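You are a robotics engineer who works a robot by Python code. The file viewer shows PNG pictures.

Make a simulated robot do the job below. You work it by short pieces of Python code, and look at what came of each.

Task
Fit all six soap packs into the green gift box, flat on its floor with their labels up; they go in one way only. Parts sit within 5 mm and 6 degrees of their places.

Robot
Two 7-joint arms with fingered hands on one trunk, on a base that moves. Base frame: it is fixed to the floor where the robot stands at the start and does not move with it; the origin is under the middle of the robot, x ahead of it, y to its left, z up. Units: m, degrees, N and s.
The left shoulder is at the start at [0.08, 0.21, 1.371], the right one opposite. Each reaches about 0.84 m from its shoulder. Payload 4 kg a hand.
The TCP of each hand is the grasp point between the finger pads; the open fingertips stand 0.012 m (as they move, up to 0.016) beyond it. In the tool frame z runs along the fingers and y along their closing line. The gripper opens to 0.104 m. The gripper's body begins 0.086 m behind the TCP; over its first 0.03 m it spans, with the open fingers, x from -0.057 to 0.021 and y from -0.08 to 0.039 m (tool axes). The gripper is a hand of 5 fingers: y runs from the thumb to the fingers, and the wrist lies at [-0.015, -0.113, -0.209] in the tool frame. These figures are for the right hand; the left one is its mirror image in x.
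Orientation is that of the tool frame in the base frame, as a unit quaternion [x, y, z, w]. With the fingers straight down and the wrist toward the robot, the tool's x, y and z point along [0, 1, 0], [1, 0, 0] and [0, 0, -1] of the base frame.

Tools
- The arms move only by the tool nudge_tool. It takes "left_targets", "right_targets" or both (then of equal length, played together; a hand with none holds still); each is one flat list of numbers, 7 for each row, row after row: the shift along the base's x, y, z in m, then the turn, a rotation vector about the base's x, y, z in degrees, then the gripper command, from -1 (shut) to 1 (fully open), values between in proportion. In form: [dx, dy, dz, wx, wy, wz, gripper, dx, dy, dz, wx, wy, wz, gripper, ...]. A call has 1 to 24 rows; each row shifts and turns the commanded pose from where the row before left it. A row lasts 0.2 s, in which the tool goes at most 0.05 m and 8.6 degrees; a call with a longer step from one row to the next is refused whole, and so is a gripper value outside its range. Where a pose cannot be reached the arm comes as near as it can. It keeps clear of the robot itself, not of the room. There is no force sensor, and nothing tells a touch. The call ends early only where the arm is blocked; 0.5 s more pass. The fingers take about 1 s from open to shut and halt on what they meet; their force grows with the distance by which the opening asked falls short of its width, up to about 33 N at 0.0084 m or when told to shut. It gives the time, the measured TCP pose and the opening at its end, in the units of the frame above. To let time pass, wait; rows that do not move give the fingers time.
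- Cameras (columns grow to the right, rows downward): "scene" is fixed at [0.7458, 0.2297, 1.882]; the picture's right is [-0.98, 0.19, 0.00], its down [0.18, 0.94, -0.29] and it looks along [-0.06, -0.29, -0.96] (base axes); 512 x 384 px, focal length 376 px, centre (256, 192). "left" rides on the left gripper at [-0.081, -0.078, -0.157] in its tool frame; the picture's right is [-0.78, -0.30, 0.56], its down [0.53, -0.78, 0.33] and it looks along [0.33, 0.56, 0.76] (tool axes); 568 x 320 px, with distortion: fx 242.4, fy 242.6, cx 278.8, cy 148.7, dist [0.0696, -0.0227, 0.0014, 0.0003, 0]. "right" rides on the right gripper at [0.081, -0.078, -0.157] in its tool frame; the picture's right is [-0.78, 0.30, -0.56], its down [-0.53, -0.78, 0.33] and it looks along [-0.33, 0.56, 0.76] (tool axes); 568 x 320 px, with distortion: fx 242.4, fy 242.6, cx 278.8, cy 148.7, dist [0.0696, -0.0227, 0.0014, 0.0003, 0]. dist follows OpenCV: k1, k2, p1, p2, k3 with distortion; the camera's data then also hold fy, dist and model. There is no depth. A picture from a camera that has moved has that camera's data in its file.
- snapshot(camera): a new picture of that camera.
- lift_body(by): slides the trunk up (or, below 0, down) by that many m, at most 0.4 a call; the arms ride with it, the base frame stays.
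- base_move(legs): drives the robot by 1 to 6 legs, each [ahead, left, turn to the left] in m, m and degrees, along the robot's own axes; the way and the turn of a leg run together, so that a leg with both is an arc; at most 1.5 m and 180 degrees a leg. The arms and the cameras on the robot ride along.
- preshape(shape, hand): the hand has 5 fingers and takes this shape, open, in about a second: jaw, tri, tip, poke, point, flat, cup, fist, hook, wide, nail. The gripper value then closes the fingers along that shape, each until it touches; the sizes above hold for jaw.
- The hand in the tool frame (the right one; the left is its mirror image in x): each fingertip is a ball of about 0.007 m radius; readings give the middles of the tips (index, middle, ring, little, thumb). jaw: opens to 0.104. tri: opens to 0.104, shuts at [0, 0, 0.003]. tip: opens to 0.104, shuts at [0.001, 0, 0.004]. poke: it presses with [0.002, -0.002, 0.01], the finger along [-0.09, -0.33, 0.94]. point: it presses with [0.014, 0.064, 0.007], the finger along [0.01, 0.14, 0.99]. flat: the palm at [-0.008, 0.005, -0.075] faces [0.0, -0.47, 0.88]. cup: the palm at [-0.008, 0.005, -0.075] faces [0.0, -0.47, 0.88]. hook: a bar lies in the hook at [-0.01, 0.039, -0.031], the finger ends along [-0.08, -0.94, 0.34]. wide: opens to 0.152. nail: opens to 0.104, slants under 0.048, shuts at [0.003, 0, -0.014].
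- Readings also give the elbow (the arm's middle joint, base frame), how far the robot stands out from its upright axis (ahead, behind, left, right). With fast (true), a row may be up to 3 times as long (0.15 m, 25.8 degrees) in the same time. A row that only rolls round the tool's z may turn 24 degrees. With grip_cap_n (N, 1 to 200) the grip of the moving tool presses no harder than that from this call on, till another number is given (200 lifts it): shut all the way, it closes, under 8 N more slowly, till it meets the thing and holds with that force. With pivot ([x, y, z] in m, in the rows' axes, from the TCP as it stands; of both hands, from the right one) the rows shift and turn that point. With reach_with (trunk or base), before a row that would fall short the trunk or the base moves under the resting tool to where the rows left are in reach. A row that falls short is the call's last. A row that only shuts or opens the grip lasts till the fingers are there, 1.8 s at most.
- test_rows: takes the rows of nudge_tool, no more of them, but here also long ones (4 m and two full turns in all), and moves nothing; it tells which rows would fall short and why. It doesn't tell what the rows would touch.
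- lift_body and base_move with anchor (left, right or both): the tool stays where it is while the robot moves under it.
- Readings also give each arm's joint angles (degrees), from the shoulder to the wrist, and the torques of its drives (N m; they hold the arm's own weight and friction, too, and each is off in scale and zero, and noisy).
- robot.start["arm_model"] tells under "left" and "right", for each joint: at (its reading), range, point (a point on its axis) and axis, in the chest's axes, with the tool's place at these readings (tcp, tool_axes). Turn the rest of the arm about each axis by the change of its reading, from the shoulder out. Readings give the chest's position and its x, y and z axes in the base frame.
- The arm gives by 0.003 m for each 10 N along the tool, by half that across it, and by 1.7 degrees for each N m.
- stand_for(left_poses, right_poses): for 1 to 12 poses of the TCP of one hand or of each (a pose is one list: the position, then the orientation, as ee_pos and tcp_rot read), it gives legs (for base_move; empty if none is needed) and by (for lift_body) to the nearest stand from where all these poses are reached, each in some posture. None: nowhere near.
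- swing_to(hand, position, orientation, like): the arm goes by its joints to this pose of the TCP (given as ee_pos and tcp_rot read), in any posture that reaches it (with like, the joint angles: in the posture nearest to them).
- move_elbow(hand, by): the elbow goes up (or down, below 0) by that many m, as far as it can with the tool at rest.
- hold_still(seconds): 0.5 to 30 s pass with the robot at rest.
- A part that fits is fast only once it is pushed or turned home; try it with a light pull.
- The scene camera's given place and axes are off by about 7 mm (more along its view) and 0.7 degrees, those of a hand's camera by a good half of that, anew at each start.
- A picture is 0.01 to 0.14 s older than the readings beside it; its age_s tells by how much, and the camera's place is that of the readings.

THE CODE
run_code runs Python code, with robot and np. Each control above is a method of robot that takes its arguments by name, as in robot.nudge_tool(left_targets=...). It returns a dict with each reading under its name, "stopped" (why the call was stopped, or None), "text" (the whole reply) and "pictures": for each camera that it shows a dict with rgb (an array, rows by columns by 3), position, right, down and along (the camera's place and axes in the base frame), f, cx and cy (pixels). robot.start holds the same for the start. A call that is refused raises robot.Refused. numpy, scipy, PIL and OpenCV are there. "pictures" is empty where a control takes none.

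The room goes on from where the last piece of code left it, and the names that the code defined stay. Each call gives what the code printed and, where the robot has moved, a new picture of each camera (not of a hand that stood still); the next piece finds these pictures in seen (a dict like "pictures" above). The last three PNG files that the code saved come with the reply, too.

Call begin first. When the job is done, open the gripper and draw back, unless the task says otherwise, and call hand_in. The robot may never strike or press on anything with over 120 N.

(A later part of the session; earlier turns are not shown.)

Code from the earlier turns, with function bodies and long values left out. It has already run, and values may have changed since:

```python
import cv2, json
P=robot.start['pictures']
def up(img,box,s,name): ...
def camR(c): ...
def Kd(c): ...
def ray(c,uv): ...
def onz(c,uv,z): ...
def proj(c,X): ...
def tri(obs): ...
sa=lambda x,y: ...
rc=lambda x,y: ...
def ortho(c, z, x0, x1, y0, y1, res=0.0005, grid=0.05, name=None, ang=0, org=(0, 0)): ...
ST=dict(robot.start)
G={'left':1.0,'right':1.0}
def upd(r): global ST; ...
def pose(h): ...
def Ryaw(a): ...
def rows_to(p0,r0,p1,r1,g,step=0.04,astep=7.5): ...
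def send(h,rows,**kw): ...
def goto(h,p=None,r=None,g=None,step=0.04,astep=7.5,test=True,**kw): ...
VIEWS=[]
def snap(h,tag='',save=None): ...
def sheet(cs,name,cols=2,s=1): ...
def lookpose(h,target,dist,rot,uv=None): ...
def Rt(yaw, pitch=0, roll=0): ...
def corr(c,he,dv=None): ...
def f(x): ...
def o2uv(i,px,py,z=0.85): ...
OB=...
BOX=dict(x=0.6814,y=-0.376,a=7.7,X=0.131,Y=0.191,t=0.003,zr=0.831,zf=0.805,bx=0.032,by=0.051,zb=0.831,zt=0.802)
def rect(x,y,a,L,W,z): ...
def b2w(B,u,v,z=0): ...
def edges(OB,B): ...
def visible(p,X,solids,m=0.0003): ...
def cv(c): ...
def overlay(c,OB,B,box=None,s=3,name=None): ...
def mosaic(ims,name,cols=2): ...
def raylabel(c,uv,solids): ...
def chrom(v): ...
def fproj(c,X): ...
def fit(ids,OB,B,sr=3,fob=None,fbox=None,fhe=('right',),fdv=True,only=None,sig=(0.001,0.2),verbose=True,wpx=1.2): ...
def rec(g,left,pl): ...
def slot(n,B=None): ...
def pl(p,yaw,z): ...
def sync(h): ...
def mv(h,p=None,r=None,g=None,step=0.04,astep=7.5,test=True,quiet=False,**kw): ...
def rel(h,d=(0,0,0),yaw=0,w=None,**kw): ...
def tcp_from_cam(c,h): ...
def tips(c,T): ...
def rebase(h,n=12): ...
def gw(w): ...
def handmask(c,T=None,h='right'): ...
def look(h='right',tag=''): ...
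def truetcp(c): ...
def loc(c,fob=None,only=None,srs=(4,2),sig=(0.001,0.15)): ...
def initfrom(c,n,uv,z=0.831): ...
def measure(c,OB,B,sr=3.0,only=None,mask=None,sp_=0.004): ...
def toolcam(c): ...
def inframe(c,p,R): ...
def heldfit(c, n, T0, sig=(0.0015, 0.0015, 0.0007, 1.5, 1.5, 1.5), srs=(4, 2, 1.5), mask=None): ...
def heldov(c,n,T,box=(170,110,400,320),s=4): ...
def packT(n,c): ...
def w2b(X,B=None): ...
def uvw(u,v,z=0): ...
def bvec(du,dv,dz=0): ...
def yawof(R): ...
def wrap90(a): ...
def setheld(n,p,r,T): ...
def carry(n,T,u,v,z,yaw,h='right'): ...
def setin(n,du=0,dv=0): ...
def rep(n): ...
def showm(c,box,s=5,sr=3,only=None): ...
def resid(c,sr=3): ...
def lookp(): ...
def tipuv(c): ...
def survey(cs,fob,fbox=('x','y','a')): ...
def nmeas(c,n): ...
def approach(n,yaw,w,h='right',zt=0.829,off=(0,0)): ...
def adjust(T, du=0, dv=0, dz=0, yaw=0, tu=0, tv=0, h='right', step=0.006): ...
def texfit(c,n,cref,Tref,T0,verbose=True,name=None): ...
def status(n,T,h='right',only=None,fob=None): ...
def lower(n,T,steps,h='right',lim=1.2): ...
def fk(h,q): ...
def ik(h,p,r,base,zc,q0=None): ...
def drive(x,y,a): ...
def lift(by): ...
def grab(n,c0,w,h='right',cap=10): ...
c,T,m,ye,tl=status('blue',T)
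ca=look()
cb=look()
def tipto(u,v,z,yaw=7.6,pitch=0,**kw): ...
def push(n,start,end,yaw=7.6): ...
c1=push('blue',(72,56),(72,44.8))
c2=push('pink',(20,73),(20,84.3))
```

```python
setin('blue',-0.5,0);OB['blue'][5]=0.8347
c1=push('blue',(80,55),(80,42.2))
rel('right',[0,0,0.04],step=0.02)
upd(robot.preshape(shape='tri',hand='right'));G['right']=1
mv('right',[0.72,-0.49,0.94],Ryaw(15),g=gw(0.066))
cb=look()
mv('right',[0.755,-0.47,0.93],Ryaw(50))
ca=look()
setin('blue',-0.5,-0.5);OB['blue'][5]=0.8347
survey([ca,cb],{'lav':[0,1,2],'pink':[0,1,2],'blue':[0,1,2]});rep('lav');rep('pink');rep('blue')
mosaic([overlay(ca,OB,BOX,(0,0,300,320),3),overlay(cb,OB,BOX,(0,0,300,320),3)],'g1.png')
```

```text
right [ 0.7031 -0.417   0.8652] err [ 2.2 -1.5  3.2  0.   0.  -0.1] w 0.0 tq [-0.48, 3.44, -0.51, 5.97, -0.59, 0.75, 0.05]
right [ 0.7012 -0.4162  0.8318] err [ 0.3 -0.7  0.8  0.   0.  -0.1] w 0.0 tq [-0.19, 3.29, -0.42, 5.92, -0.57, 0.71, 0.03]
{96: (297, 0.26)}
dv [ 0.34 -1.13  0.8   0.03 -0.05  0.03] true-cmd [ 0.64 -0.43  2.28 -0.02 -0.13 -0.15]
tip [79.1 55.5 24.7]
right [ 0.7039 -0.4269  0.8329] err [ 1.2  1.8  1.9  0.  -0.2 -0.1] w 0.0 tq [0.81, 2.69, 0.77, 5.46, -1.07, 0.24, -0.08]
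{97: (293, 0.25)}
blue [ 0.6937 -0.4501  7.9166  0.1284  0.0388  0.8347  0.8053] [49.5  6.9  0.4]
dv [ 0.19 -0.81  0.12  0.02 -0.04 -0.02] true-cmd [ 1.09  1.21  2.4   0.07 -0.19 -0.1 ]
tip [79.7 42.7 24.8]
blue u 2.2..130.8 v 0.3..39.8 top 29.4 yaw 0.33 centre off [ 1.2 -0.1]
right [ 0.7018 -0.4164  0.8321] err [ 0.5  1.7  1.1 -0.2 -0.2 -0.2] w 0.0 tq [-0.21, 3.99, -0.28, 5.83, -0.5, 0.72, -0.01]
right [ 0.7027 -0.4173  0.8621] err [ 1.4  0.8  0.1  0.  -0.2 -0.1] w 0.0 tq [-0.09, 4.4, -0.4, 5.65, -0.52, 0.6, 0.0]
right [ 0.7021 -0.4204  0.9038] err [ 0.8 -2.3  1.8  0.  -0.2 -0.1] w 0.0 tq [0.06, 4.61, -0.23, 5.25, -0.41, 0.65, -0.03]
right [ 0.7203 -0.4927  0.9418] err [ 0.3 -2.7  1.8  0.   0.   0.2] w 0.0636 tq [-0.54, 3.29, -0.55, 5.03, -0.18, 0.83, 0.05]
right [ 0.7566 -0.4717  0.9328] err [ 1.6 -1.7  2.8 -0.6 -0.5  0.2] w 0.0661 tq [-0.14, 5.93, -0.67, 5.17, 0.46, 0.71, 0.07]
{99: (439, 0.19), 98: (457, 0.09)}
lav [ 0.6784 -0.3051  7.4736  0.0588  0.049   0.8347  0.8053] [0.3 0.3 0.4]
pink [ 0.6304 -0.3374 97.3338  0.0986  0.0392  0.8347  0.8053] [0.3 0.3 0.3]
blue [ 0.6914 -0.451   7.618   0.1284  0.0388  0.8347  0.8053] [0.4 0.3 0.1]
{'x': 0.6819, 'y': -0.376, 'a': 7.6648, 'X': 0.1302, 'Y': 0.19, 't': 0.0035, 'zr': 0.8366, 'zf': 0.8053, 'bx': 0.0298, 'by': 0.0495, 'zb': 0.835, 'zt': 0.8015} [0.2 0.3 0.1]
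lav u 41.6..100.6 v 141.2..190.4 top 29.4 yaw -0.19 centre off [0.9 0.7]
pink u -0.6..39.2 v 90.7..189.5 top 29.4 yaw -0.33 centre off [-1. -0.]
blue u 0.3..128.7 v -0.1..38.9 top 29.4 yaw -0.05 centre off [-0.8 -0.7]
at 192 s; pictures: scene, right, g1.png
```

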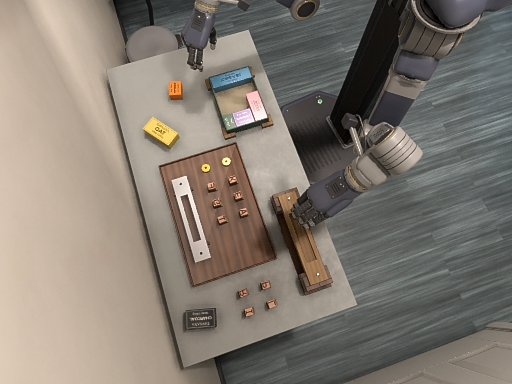

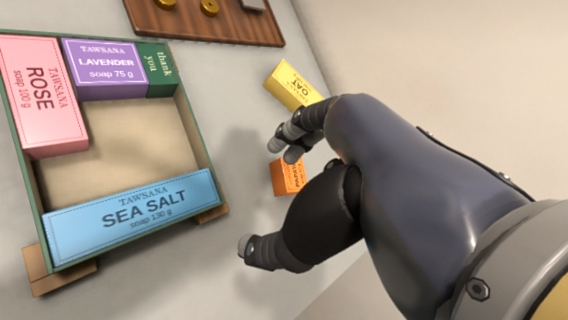

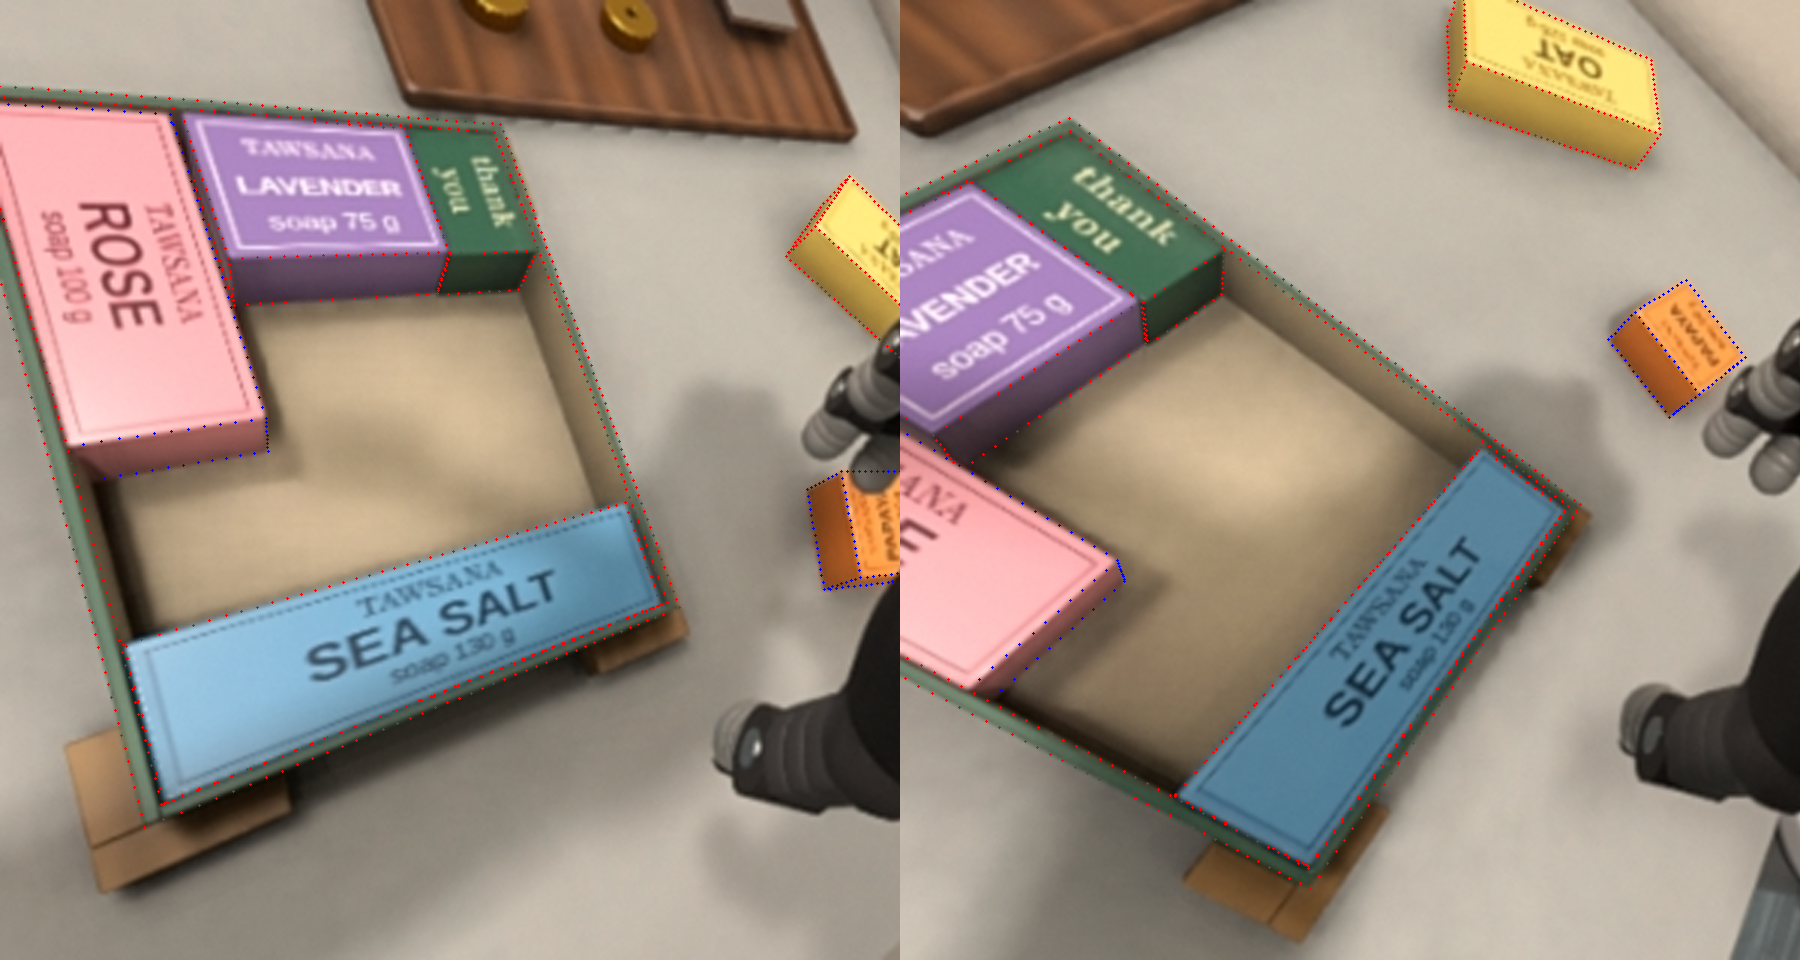

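```python
c0,ok=approach('yellow',45,0.066);print(ok,ST['right_joint angles'])
overlay(c0,OB,BOX,(130,80,380,320),4,'g1.png');
```

```text
right [ 0.9366 -0.3103  0.8981] err [ 0.9 -0.5 -1.9 -0.3 -0.   0.1] w 0.0661 tq [-0.49, 14.38, -0.87, 5.98, 0.42, 0.82, 0.01]
right [ 0.9373 -0.3102  0.8591] err [ 1.6 -0.4  1.1 -0.  -0.1  0. ] w 0.0661 tq [-0.27, 14.04, -0.88, 6.1, 0.34, 0.75, 0.01]
{100: (77, 0.03)}
yellow [  0.9354  -0.3077 -45.036    0.0985   0.0491   0.8308] [1.  1.  0.3]
dv [-0.   -0.    0.15  0.02 -0.    0.  ] true-cmd [ 0.47  0.92  1.33  0.02 -0.05  0.13]
edge points 77
right [ 0.9357 -0.3096  0.8291] err [ 0.7 -1.   1.4 -0.2 -0.1 -0.3] w 0.0661 tq [-0.52, 13.85, -0.89, 6.19, 0.29, 0.7, 0.05]
{101: (67, 0.06)}
yellow [  0.9359  -0.3072 -45.0029   0.0985   0.0491   0.8308] [1.  1.  0.3]
dv [-0.   -0.   -0.09  0.03 -0.03  0.  ] true-cmd [ 0.84  1.39  1.9  -0.1  -0.   -0.25]
edge points 67
pack in tool [-0.   0.1 -1.3] -0.41163619086080416
True [-16.0, 45.0, 15.2, 41.1, 7.1, -51.9, -30.7]
at 196 s; pictures: scene, right, g1.png
```

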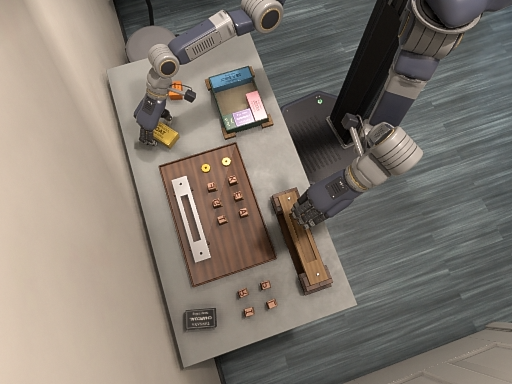

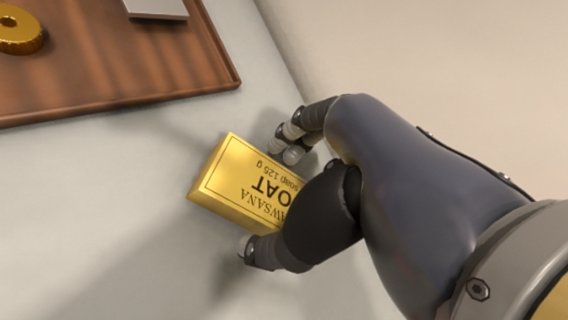

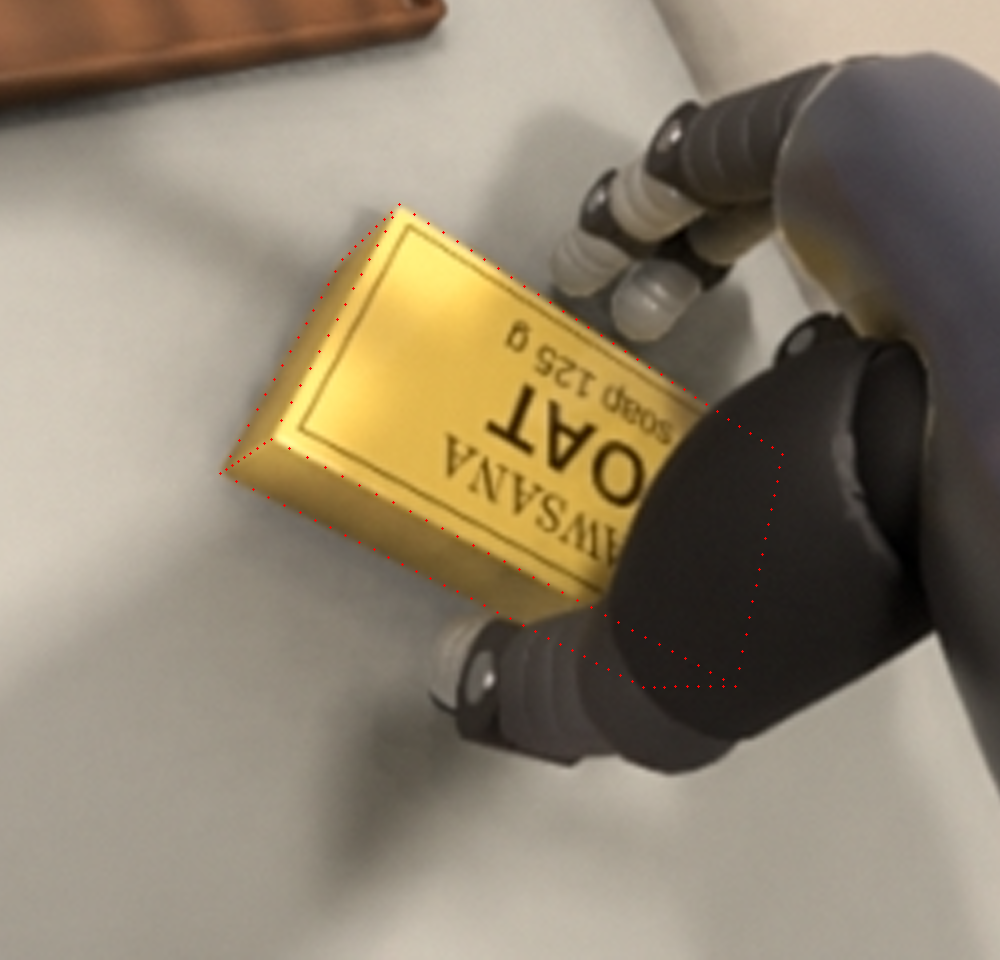

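```python
c2,T=grab('yellow',c0,0.049)
rel('right',[0,0,0.033],step=0.015)
carry('yellow',T,130.2-24.55-3.5,89.7,0.876,7.6)
c,T,m,ye,tl=status('yellow',T)
adjust(T,du=130.2-24.55-3-m[0],dv=89.7-m[1],dz=35-m[2],yaw=-ye,tu=tl[0],tv=tl[1])
c,T,m,ye,tl=status('yellow',T)
overlay(c,OB,BOX,(80,60,380,320),4,'g1.png');
```

```text
right [ 0.9352 -0.3094  0.8287] err [ 0.2 -0.8  1.  -0.2 -0.1 -0.3] w 0.0542 tq [-0.11, 14.5, -0.82, 6.02, 0.3, 0.71, 0.01]
right [ 0.9352 -0.3095  0.8286] err [ 0.2 -0.9  0.9 -0.2 -0.1 -0.3] w 0.044 tq [-0.21, 14.28, -0.84, 6.42, 0.34, 0.7, 0.05]
held yellow 73 0.04 p mm [-0.7  0.4 -1.6] change [-0.68  0.34 -0.32  0.32  0.08  0.56] sd [0.1 0.2 0.5 0.3 0.3 0.3] up in tool [-0.14  0.19]
tex yellow corr 0.987 p [-0.66  0.39 -1.87] vs ref [-0.64  0.32 -0.61 -0.01 -0.02  0.44] sd [0.03 0.03 0.06 0.06 0.07 0.03]
right [ 0.9347 -0.3096  0.8442] err [-0.3 -1.   0.5 -0.2 -0.1 -0.3] w 0.0436 tq [-0.3, 15.85, -0.91, 6.34, 0.34, 0.93, 0.08]
tex yellow corr 0.984 p [-0.92  0.27 -1.84] vs ref [-0.9   0.2  -0.58  0.1  -0.08 -0.16] sd [0.03 0.03 0.06 0.06 0.07 0.03]
[[0.0072, 0.0281, 0.0038], [-0.0087, 0.0286, 0.0045], [-0.025, -0.005, -0.065], [-0.0368, -0.0057, -0.0698], [-0.0001, -0.0312, 0.0028]]
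right [ 0.9361 -0.3075  0.8791] err [ 1.1  1.1  2.4 -0.2 -0.1 -0.3] w 0.0436 tq [-0.1, 15.73, -1.16, 6.3, 0.33, 0.78, 0.05]
right [ 0.7203 -0.3747  0.8777] err [ 1.4  0.8  1.7 -0.3 -0.  -0.3] w 0.0438 tq [0.33, 6.52, -0.27, 5.77, -0.53, 0.7, -0.02]
tex yellow corr 0.982 p [-0.51  0.09 -1.69] vs ref [-0.48  0.02 -0.43  0.04 -0.1   0.52] sd [0.03 0.03 0.06 0.06 0.07 0.03]
{104: (146, 0.28)}
dv [-0.21 -0.81  0.76 -0.05  0.05 -0.13] true-cmd [ 1.39 -0.56  2.73 -0.27  0.11 -0.3 ]
bottom u 77.9..128.6 v 39.6..138.9 z 45.4..46.0 | top u 77.9..128.6 v 39.8..139.0 | yaw err -0.98 tilt [0.1 0.3] tcp z 0.8787
right [ 0.7208 -0.3757  0.866 ] err [ 2.5 -0.5  0.7 -0.2  0.2 -0. ] w 0.0438 tq [-0.13, 5.46, -0.48, 6.33, -0.61, 0.72, 0.04]
tex yellow corr 0.984 p [-0.5   0.09 -1.69] vs ref [-0.48  0.02 -0.43  0.04 -0.08  0.51] sd [0.03 0.03 0.06 0.06 0.07 0.03]
{105: (129, 0.22)}
dv [-0.65  0.34  1.4  -0.02  0.04 -0.08] true-cmd [ 1.66 -0.7   2.11 -0.25  0.34 -0.24]
bottom u 78.2..127.4 v 40.3..138.8 z 34.2..34.5 | top u 78.3..127.5 v 40.3..138.8 | yaw err 0.08 tilt [ 0.2 -0.1] tcp z 0.8674
at 204 s; pictures: scene, right, g1.png
```

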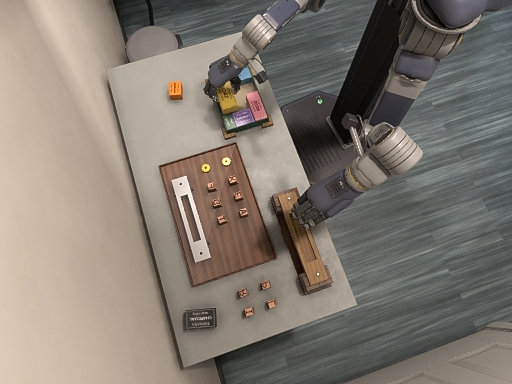

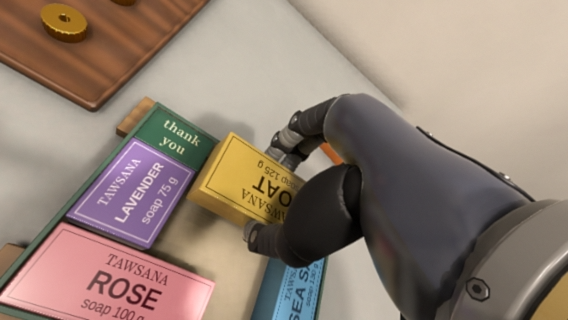

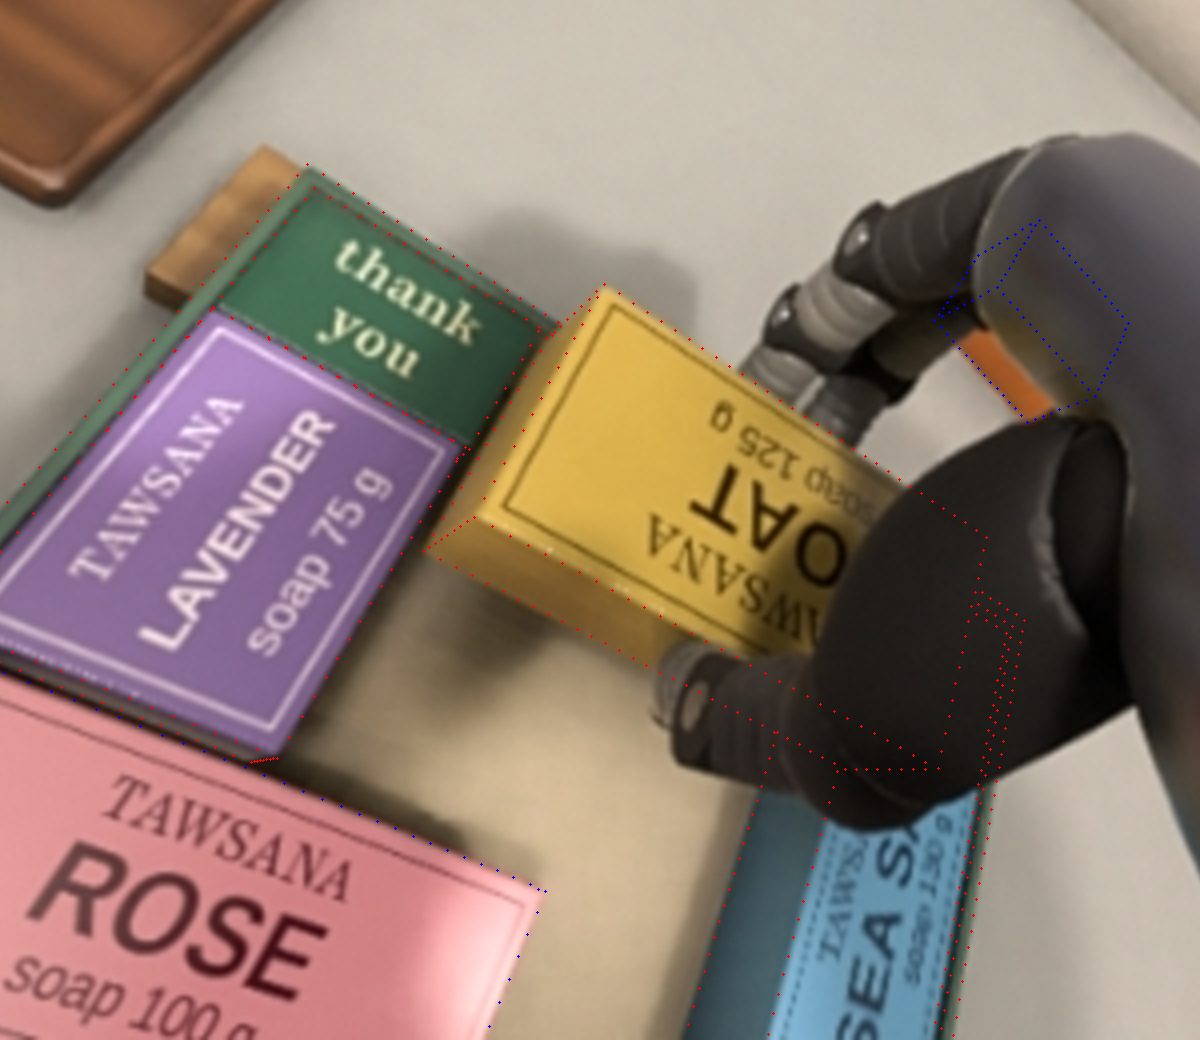

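```python
c,T,m,ye,tl=lower('yellow',T,[3,2,2,3,4],lim=2)
overlay(c,OB,BOX,(120,80,380,320),4,'g1.png');
```

```text
right [ 0.7204 -0.3769  0.8616] err [ 2.1 -1.7 -0.7 -0.3  0.2 -0. ] w 0.0431 tq [-0.14, 5.59, -0.55, 6.01, -0.62, 0.85, 0.07]
tex yellow corr 0.980 p [-0.85  0.1  -1.45] vs ref [-0.83  0.03 -0.19 -0.3  -0.18 -0.15] sd [0.03 0.03 0.06 0.07 0.07 0.03]
{106: (130, 0.24)}
dv [ 0.47 -0.44  0.89 -0.03  0.03 -0.08] true-cmd [ 1.11 -0.68  1.72 -0.29  0.33 -0.19]
bottom u 77.2..127.6 v 39.7..138.8 z 30.6..30.8 | top u 77.2..127.6 v 39.7..138.8 | yaw err 0.77 tilt [-0.1  0.1] tcp z 0.8640
right [ 0.7199 -0.3753  0.8614] err [ 1.6 -0.1  1.1 -0.3  0.2 -0. ] w 0.0431 tq [-0.35, 5.53, -0.67, 6.1, -0.67, 0.85, 0.07]
tex yellow corr 0.981 p [-0.85  0.1  -1.45] vs ref [-0.83  0.03 -0.18 -0.3  -0.16 -0.16] sd [0.03 0.03 0.06 0.07 0.07 0.03]
{107: (139, 0.25)}
dv [-0.08  0.73  0.69 -0.02  0.02 -0.03] true-cmd [ 0.96 -0.57  2.15 -0.24  0.28 -0.25]
bottom u 77.2..127.5 v 39.9..138.9 z 29.1..29.3 | top u 77.1..127.4 v 39.9..138.9 | yaw err 0.73 tilt [-0.2  0. ] tcp z 0.8624
right [ 0.7211 -0.3748  0.8601] err [ 2.8  0.4  1.8 -0.3  0.  -0. ] w 0.0431 tq [0.12, 6.4, -0.26, 6.02, -0.53, 0.84, -0.02]
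tex yellow corr 0.981 p [-0.86  0.11 -1.44] vs ref [-0.83  0.04 -0.18 -0.32 -0.17 -0.16] sd [0.03 0.03 0.06 0.07 0.07 0.03]
{108: (133, 0.26)}
dv [-0.46 -0.01 -0.2  -0.02  0.02 -0.01] true-cmd [ 0.82 -0.42  1.69 -0.29  0.17 -0.21]
bottom u 77.1..127.5 v 40.0..139.1 z 26.5..26.9 | top u 76.9..127.3 v 40.0..139.1 | yaw err 0.77 tilt [-0.3  0.1] tcp z 0.8600
right [ 0.7205 -0.3761  0.8566] err [ 2.2 -0.9  1.3 -0.2  0.1 -0. ] w 0.0431 tq [-0.3, 5.49, -0.65, 5.96, -0.64, 0.85, 0.06]
tex yellow corr 0.981 p [-0.86  0.11 -1.43] vs ref [-0.84  0.04 -0.17 -0.34 -0.18 -0.15] sd [0.03 0.03 0.06 0.07 0.07 0.03]
{109: (134, 0.27)}
dv [ 0.09 -0.65  0.49 -0.06  0.01 -0.04] true-cmd [ 0.71 -0.09  2.38 -0.24  0.28 -0.16]
bottom u 77.0..127.4 v 40.3..139.5 z 24.3..24.5 | top u 76.8..127.3 v 40.3..139.5 | yaw err 0.81 tilt [-0.2  0. ] tcp z 0.8577
right [ 0.7186 -0.3759  0.8537] err [ 0.3 -0.7  2.4 -0.3  0.2 -0. ] w 0.0431 tq [-0.06, 5.36, -0.46, 6.12, -0.6, 0.85, 0.06]
tex yellow corr 0.981 p [-0.86  0.11 -1.43] vs ref [-0.84  0.04 -0.17 -0.34 -0.18 -0.16] sd [0.03 0.03 0.06 0.07 0.07 0.03]
{110: (139, 0.25)}
dv [ 0.01 -1.    0.17  0.   -0.    0.  ] true-cmd [ 0.42 -0.17  2.58 -0.36  0.26 -0.22]
bottom u 76.7..127.1 v 40.2..139.3 z 20.4..20.8 | top u 76.6..127.0 v 40.3..139.4 | yaw err 0.76 tilt [-0.2  0.1] tcp z 0.8539
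at 208 s; pictures: scene, right, g1.png
```

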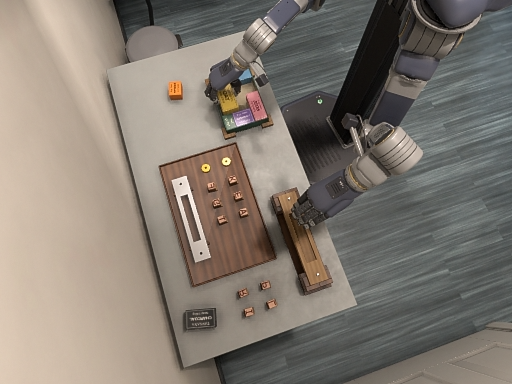

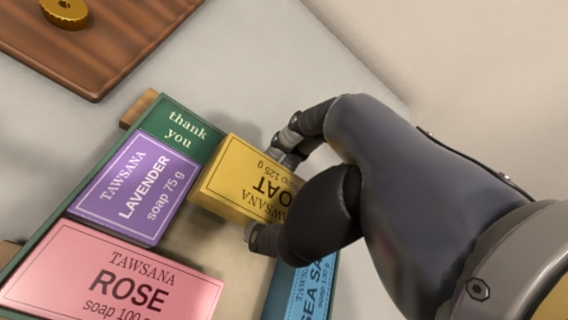

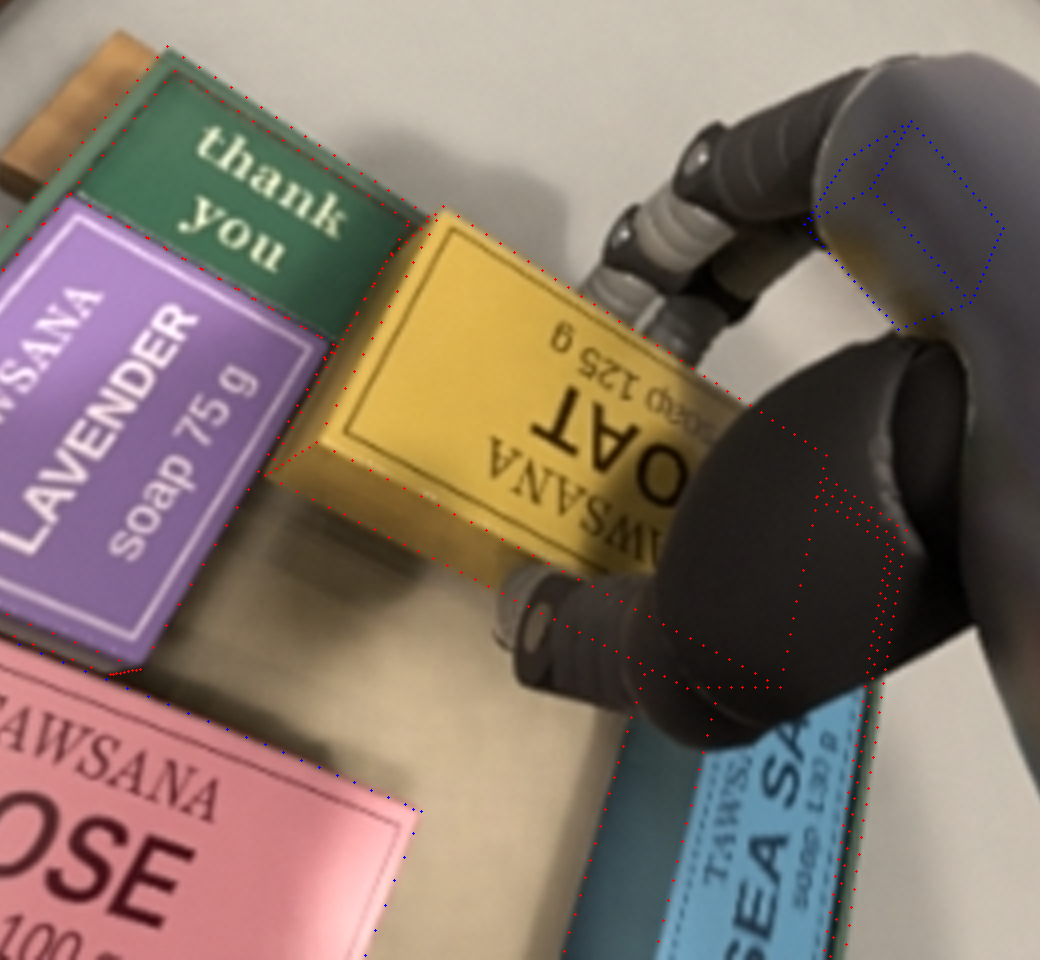

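```python
adjust(T,du=3.0,dv=0,dz=-4,yaw=-0.6,step=0.002)
c,T,m,ye,tl=status('yellow',T)
mv('right',g=gw(0.057));upd(robot.hold_still(seconds=0.5))
rel('right',[0,0,0.04],step=0.02)
setin('yellow');OB['yellow'][5]=0.8347
mv('right',[0.74,-0.47,0.93],Ryaw(30))
ca=look();survey([ca],{'yellow':[0,1,2]});rep('yellow')
overlay(ca,OB,BOX,(0,0,300,320),4,'g1.png');
```

```text
right [ 0.7223 -0.3761  0.8496] err [ 1.1 -1.3  2.3 -0.3  0.2 -0.1] w 0.0431 tq [-0.36, 6.16, -0.7, 5.99, -0.68, 0.68, 0.06]
tex yellow corr 0.981 p [-0.86  0.1  -1.45] vs ref [-0.83  0.03 -0.19 -0.32 -0.15 -0.15] sd [0.03 0.03 0.06 0.07 0.07 0.03]
{111: (144, 0.35)}
dv [ 0.61  1.31  0.73 -0.01  0.02 -0.07] true-cmd [ 1.28 -0.51  3.15 -0.35  0.2  -0.26]
bottom u 81.1..130.3 v 40.1..138.6 z 17.0..17.4 | top u 80.9..130.2 v 40.1..138.7 | yaw err 0.11 tilt [-0.3  0.1] tcp z 0.8504
right [ 0.7214 -0.3766  0.8474] err [ 0.2 -1.8  0.1 -0.3  0.2 -0.1] w 0.0573 tq [-0.12, 5.54, -0.45, 5.77, -0.54, 0.65, 0.01]
right [ 0.7229 -0.3763  0.8881] err [ 1.7 -1.5  0.8 -0.3  0.2 -0.1] w 0.0573 tq [-0.55, 5.91, -0.86, 5.83, -0.61, 0.61, 0.06]
right [ 0.7428 -0.4693  0.932 ] err [ 2.8  0.7  2.  -0.  -0.3  0.1] w 0.0573 tq [-0.26, 5.21, -0.53, 5.34, 0.1, 0.71, 0.06]
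{112: (346, 0.16)}
yellow [ 0.7209 -0.3765 97.1369  0.0985  0.0491  0.8347  0.8053] [0.2 0.3 0.2]
{'x': 0.6817, 'y': -0.3761, 'a': 7.7807, 'X': 0.1302, 'Y': 0.19, 't': 0.0035, 'zr': 0.8366, 'zf': 0.8053, 'bx': 0.0298, 'by': 0.0495, 'zb': 0.835, 'zt': 0.8015} [0.2 0.2 0.1]
yellow u 78.9..129.0 v 39.8..138.8 top 29.4 yaw -0.64 centre off [-1.3 -0.9]
at 213 s; pictures: scene, right, g1.png
```

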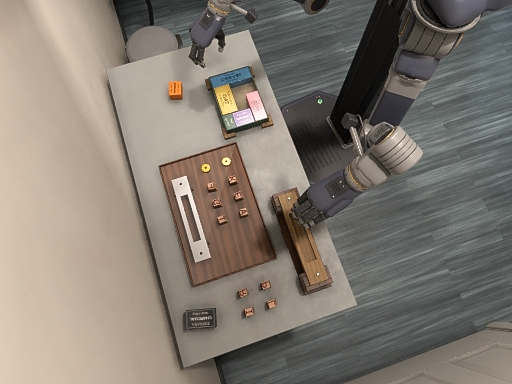

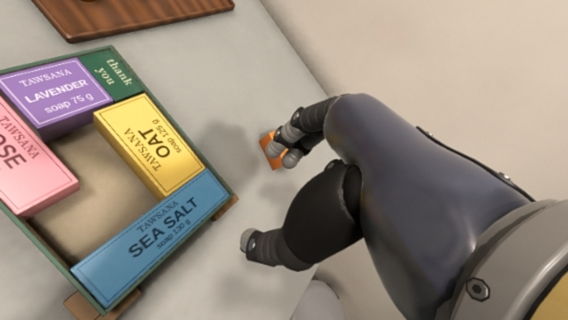

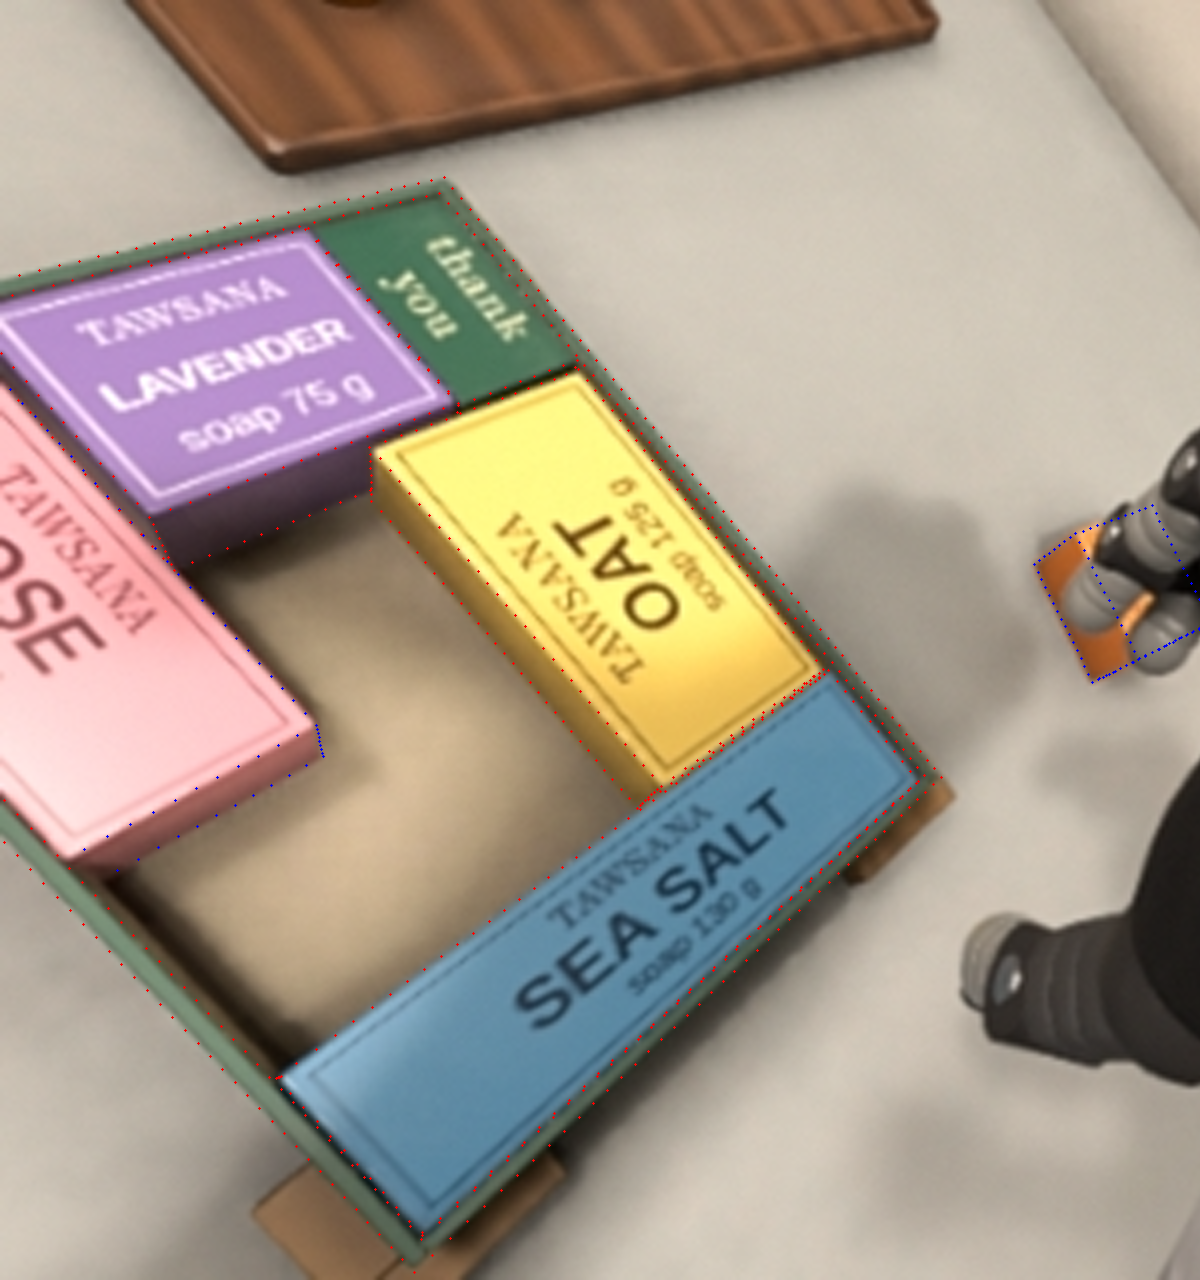

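```python
upd(robot.preshape(shape='poke',hand='right'));mv('right',g=-1)
c1=push('yellow',(58,88),(72.5,88))
rel('right',[0,0,0.04],step=0.02)
upd(robot.preshape(shape='tri',hand='right'));G['right']=1
mv('right',[0.71,-0.48,0.94],Ryaw(15),g=gw(0.066))
cb=look()
mv('right',[0.755,-0.47,0.93],Ryaw(50))
ca=look()
setin('yellow',0.5,-0.5);OB['yellow'][5]=0.8347
IN=['lav','pink','blue','yellow']
survey([ca,cb],{n:[0,1,2] for n in IN})
for n in IN: rep(n)
mosaic([overlay(ca,OB,BOX,(0,0,300,320),3),overlay(cb,OB,BOX,(0,0,300,320),3)],'g1.png')
```

```text
right [ 0.7403 -0.471   0.9304] err [ 0.3 -1.   0.4 -0.1 -0.2 -0.1] w 0.0 tq [-0.15, 5.0, -0.41, 5.13, 0.16, 0.79, 0.01]
right [ 0.6741 -0.3863  0.8662] err [ 0.1 -0.5  4.2  0.   0.  -0.1] w 0.0 tq [-0.36, 4.6, -0.47, 5.3, -0.71, 0.52, -0.04]
right [ 0.6735 -0.3856  0.8325] err [-0.5  0.2  1.5 -0.2 -0.   0.1] w 0.0 tq [-0.11, 3.31, -0.32, 5.75, -0.67, 0.61, 0.05]
{113: (257, 0.25)}
dv [-1.46 -0.61  1.35  0.01  0.1  -0.01] true-cmd [ 0.17 -0.61  3.31 -0.06  0.12 -0.01]
tip [56.6 87.5 26. ]
right [ 0.6902 -0.3842  0.832 ] err [ 0.4 -0.6  1.  -0.2 -0.   0.1] w 0.0 tq [0.22, 3.82, -0.03, 5.7, -0.76, 0.66, 0.04]
{114: (223, 0.29)}
yellow [ 0.7227 -0.3768 97.2039  0.0985  0.0491  0.8347  0.8053] [0.4 0.3 0.7]
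dv [ 0.16 -0.52  0.97  0.08  0.07  0.06] true-cmd [-0.22 -0.69  2.19 -0.09  0.13  0.02]
tip [71.2 87.9 24.4]
yellow u 80.7..130.7 v 39.3..138.2 top 29.4 yaw -0.58 centre off [ 0.5 -1.4]
right [ 0.6779 -0.3863  0.8326] err [ 0.7 -1.   1.6 -0.2 -0.   0.1] w 0.0 tq [-0.38, 3.62, -0.44, 5.69, -0.68, 0.66, 0.05]
right [ 0.6787 -0.3868  0.8634] err [ 1.5 -1.5  1.4 -0.2 -0.   0.1] w 0.0 tq [0.14, 4.5, -0.14, 5.62, -0.52, 0.5, -0.03]
right [ 0.6784 -0.3864  0.9035] err [ 1.2 -1.1  1.5 -0.2 -0.   0.1] w 0.0 tq [-0.2, 4.85, -0.49, 5.11, -0.61, 0.6, 0.0]
right [ 0.7116 -0.4825  0.943 ] err [ 1.6 -2.5  3.  -0.2 -0.   0.3] w 0.0712 tq [0.13, 3.66, -0.19, 5.31, -0.17, 0.76, 0.01]
right [ 0.7555 -0.4693  0.9323] err [ 0.5  0.7  2.3 -0.1 -0.1  0.1] w 0.0678 tq [-0.11, 5.91, -1.05, 5.15, 0.54, 0.71, 0.03]
{116: (385, 0.17), 115: (306, 0.14)}
lav [ 0.6782 -0.3055  7.5526  0.0588  0.049   0.8347  0.8053] [0.4 0.4 0.5]
pink [ 0.6302 -0.3379 97.5483  0.0986  0.0392  0.8347  0.8053] [0.4 0.4 0.3]
blue [ 0.6914 -0.4513  7.6263  0.1284  0.0388  0.8347  0.8053] [0.5 0.3 0.2]
yellow [ 0.7228 -0.3767 97.2656  0.0985  0.0491  0.8347  0.8053] [0.3 0.4 0.2]
{'x': 0.6817, 'y': -0.3763, 'a': 7.7736, 'X': 0.1302, 'Y': 0.19, 't': 0.0035, 'zr': 0.8366, 'zf': 0.8053, 'bx': 0.0298, 'by': 0.0495, 'zb': 0.835, 'zt': 0.8015} [0.3 0.3 0.1]
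lav u 41.6..100.6 v 141.0..190.2 top 29.4 yaw -0.22 centre off [0.9 0.4]
pink u -0.6..39.0 v 90.7..189.4 top 29.4 yaw -0.23 centre off [-1.  -0.1]
blue u 0.3..128.8 v -0.2..38.9 top 29.4 yaw -0.15 centre off [-0.7 -0.8]
yellow u 80.8..130.7 v 39.6..138.5 top 29.4 yaw -0.51 centre off [ 0.5 -1.1]
at 226 s; pictures: scene, right, g1.png
```

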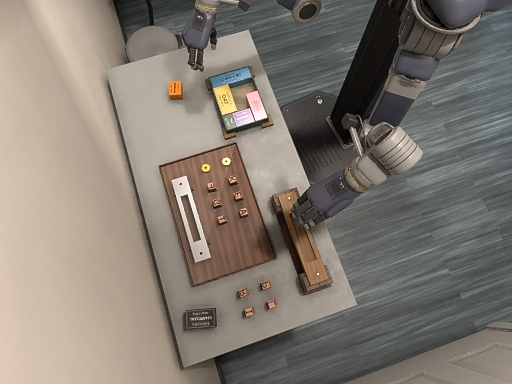

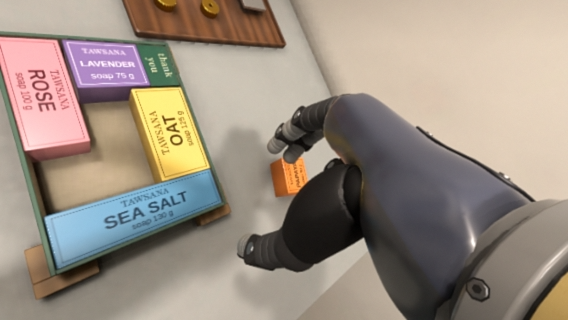

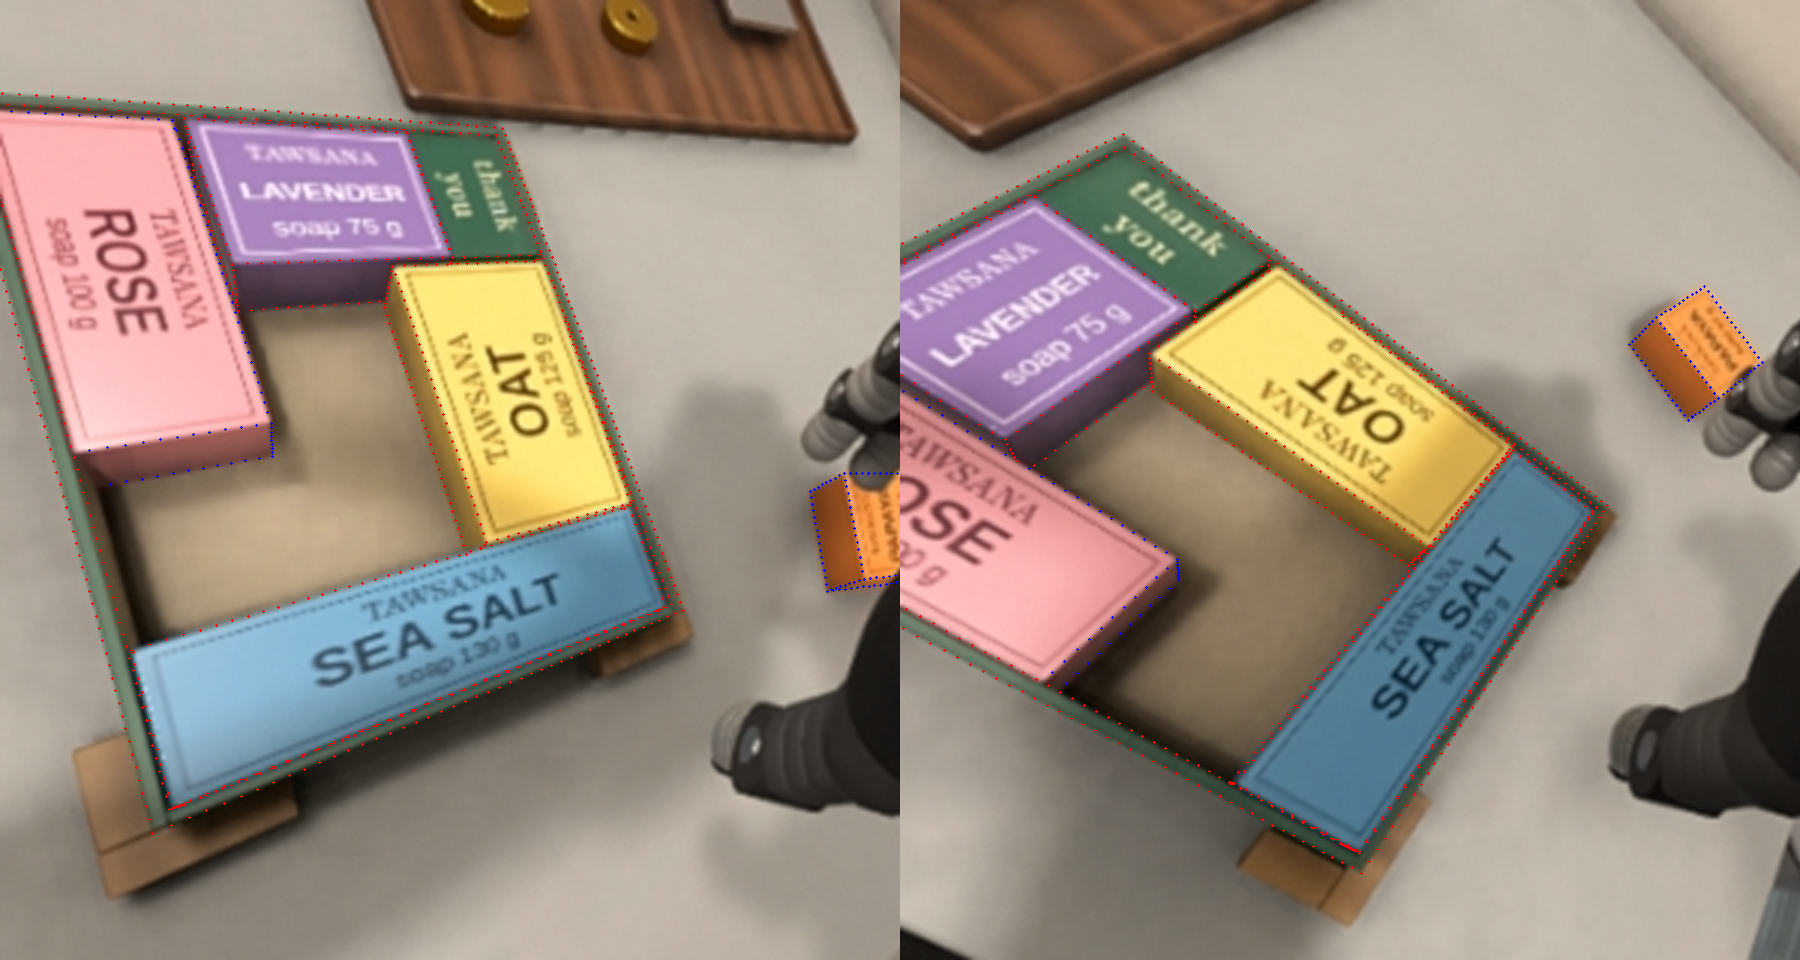

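```python
s1=snap('scene');S1=cv(s1)
print('table corners',onz(S1,[(108,69.5),(183,367),(356.5,304.5),(248.5,30)],0.8015))
print('wall foot',onz(S1,[(215,357),(222,383),(114,2),(125,45)],0.0))
print('left wall foot',onz(S1,[(400,374),(440,356),(511,332)],0.0))
OB['char']=[0.9,0.21,-7,0.0786,0.049,0.831]
initfrom(s1,'char',[(140+230/5-.4,170+702/5-.4),(140+372/5-.4,170+693/5-.4),(140+378/5-.4,170+787/5-.4),(140+231/5-.4,170+797/5-.4)])
print(ST['left_ee_pos'],ST['left_joint angles'])
cl=snap('left')
mosaic([overlay(s1,OB,BOX,(160,270,280,384),6),cv2.resize(s1['rgb'][270:384,330:512],None,fx=6,fy=6,interpolation=cv2.INTER_CUBIC)],'g1.png')
mosaic([cv2.resize(VIEWS[2]['rgb'][140:320,230:568],None,fx=3,fy=3,interpolation=cv2.INTER_CUBIC),cv2.resize(P['right']['rgb'][120:320,100:400],None,fx=3,fy=3,interpolation=cv2.INTER_CUBIC)],'g2.png',1)
```

```text
table corners [[ 1.0826 -0.5766  0.8015]
 [ 0.9634  0.3653  0.8015]
 [ 0.4723  0.2996  0.8015]
 [ 0.5981 -0.6413  0.8015]]
wall foot [[ 0.9748  0.4464  0.    ]
 [ 0.9611  0.5602  0.    ]
 [ 1.2583 -1.6476  0.    ]
 [ 1.2218 -1.3267 -0.    ]]
left wall foot [[ 0.1555  0.6787  0.    ]
 [-0.0489  0.6409  0.    ]
 [-0.4114  0.6048 -0.    ]]
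char [ 0.8965  0.2533 -7.4057  0.0786  0.049   0.831 ] 0.07661287496970458 0.047727923807587926
[0.5616, 0.048, 1.0495] [46.0, 28.6, -1.9, 118.2, 28.6, -115.3, -24.4]
at 226 s; pictures: g2.png
```

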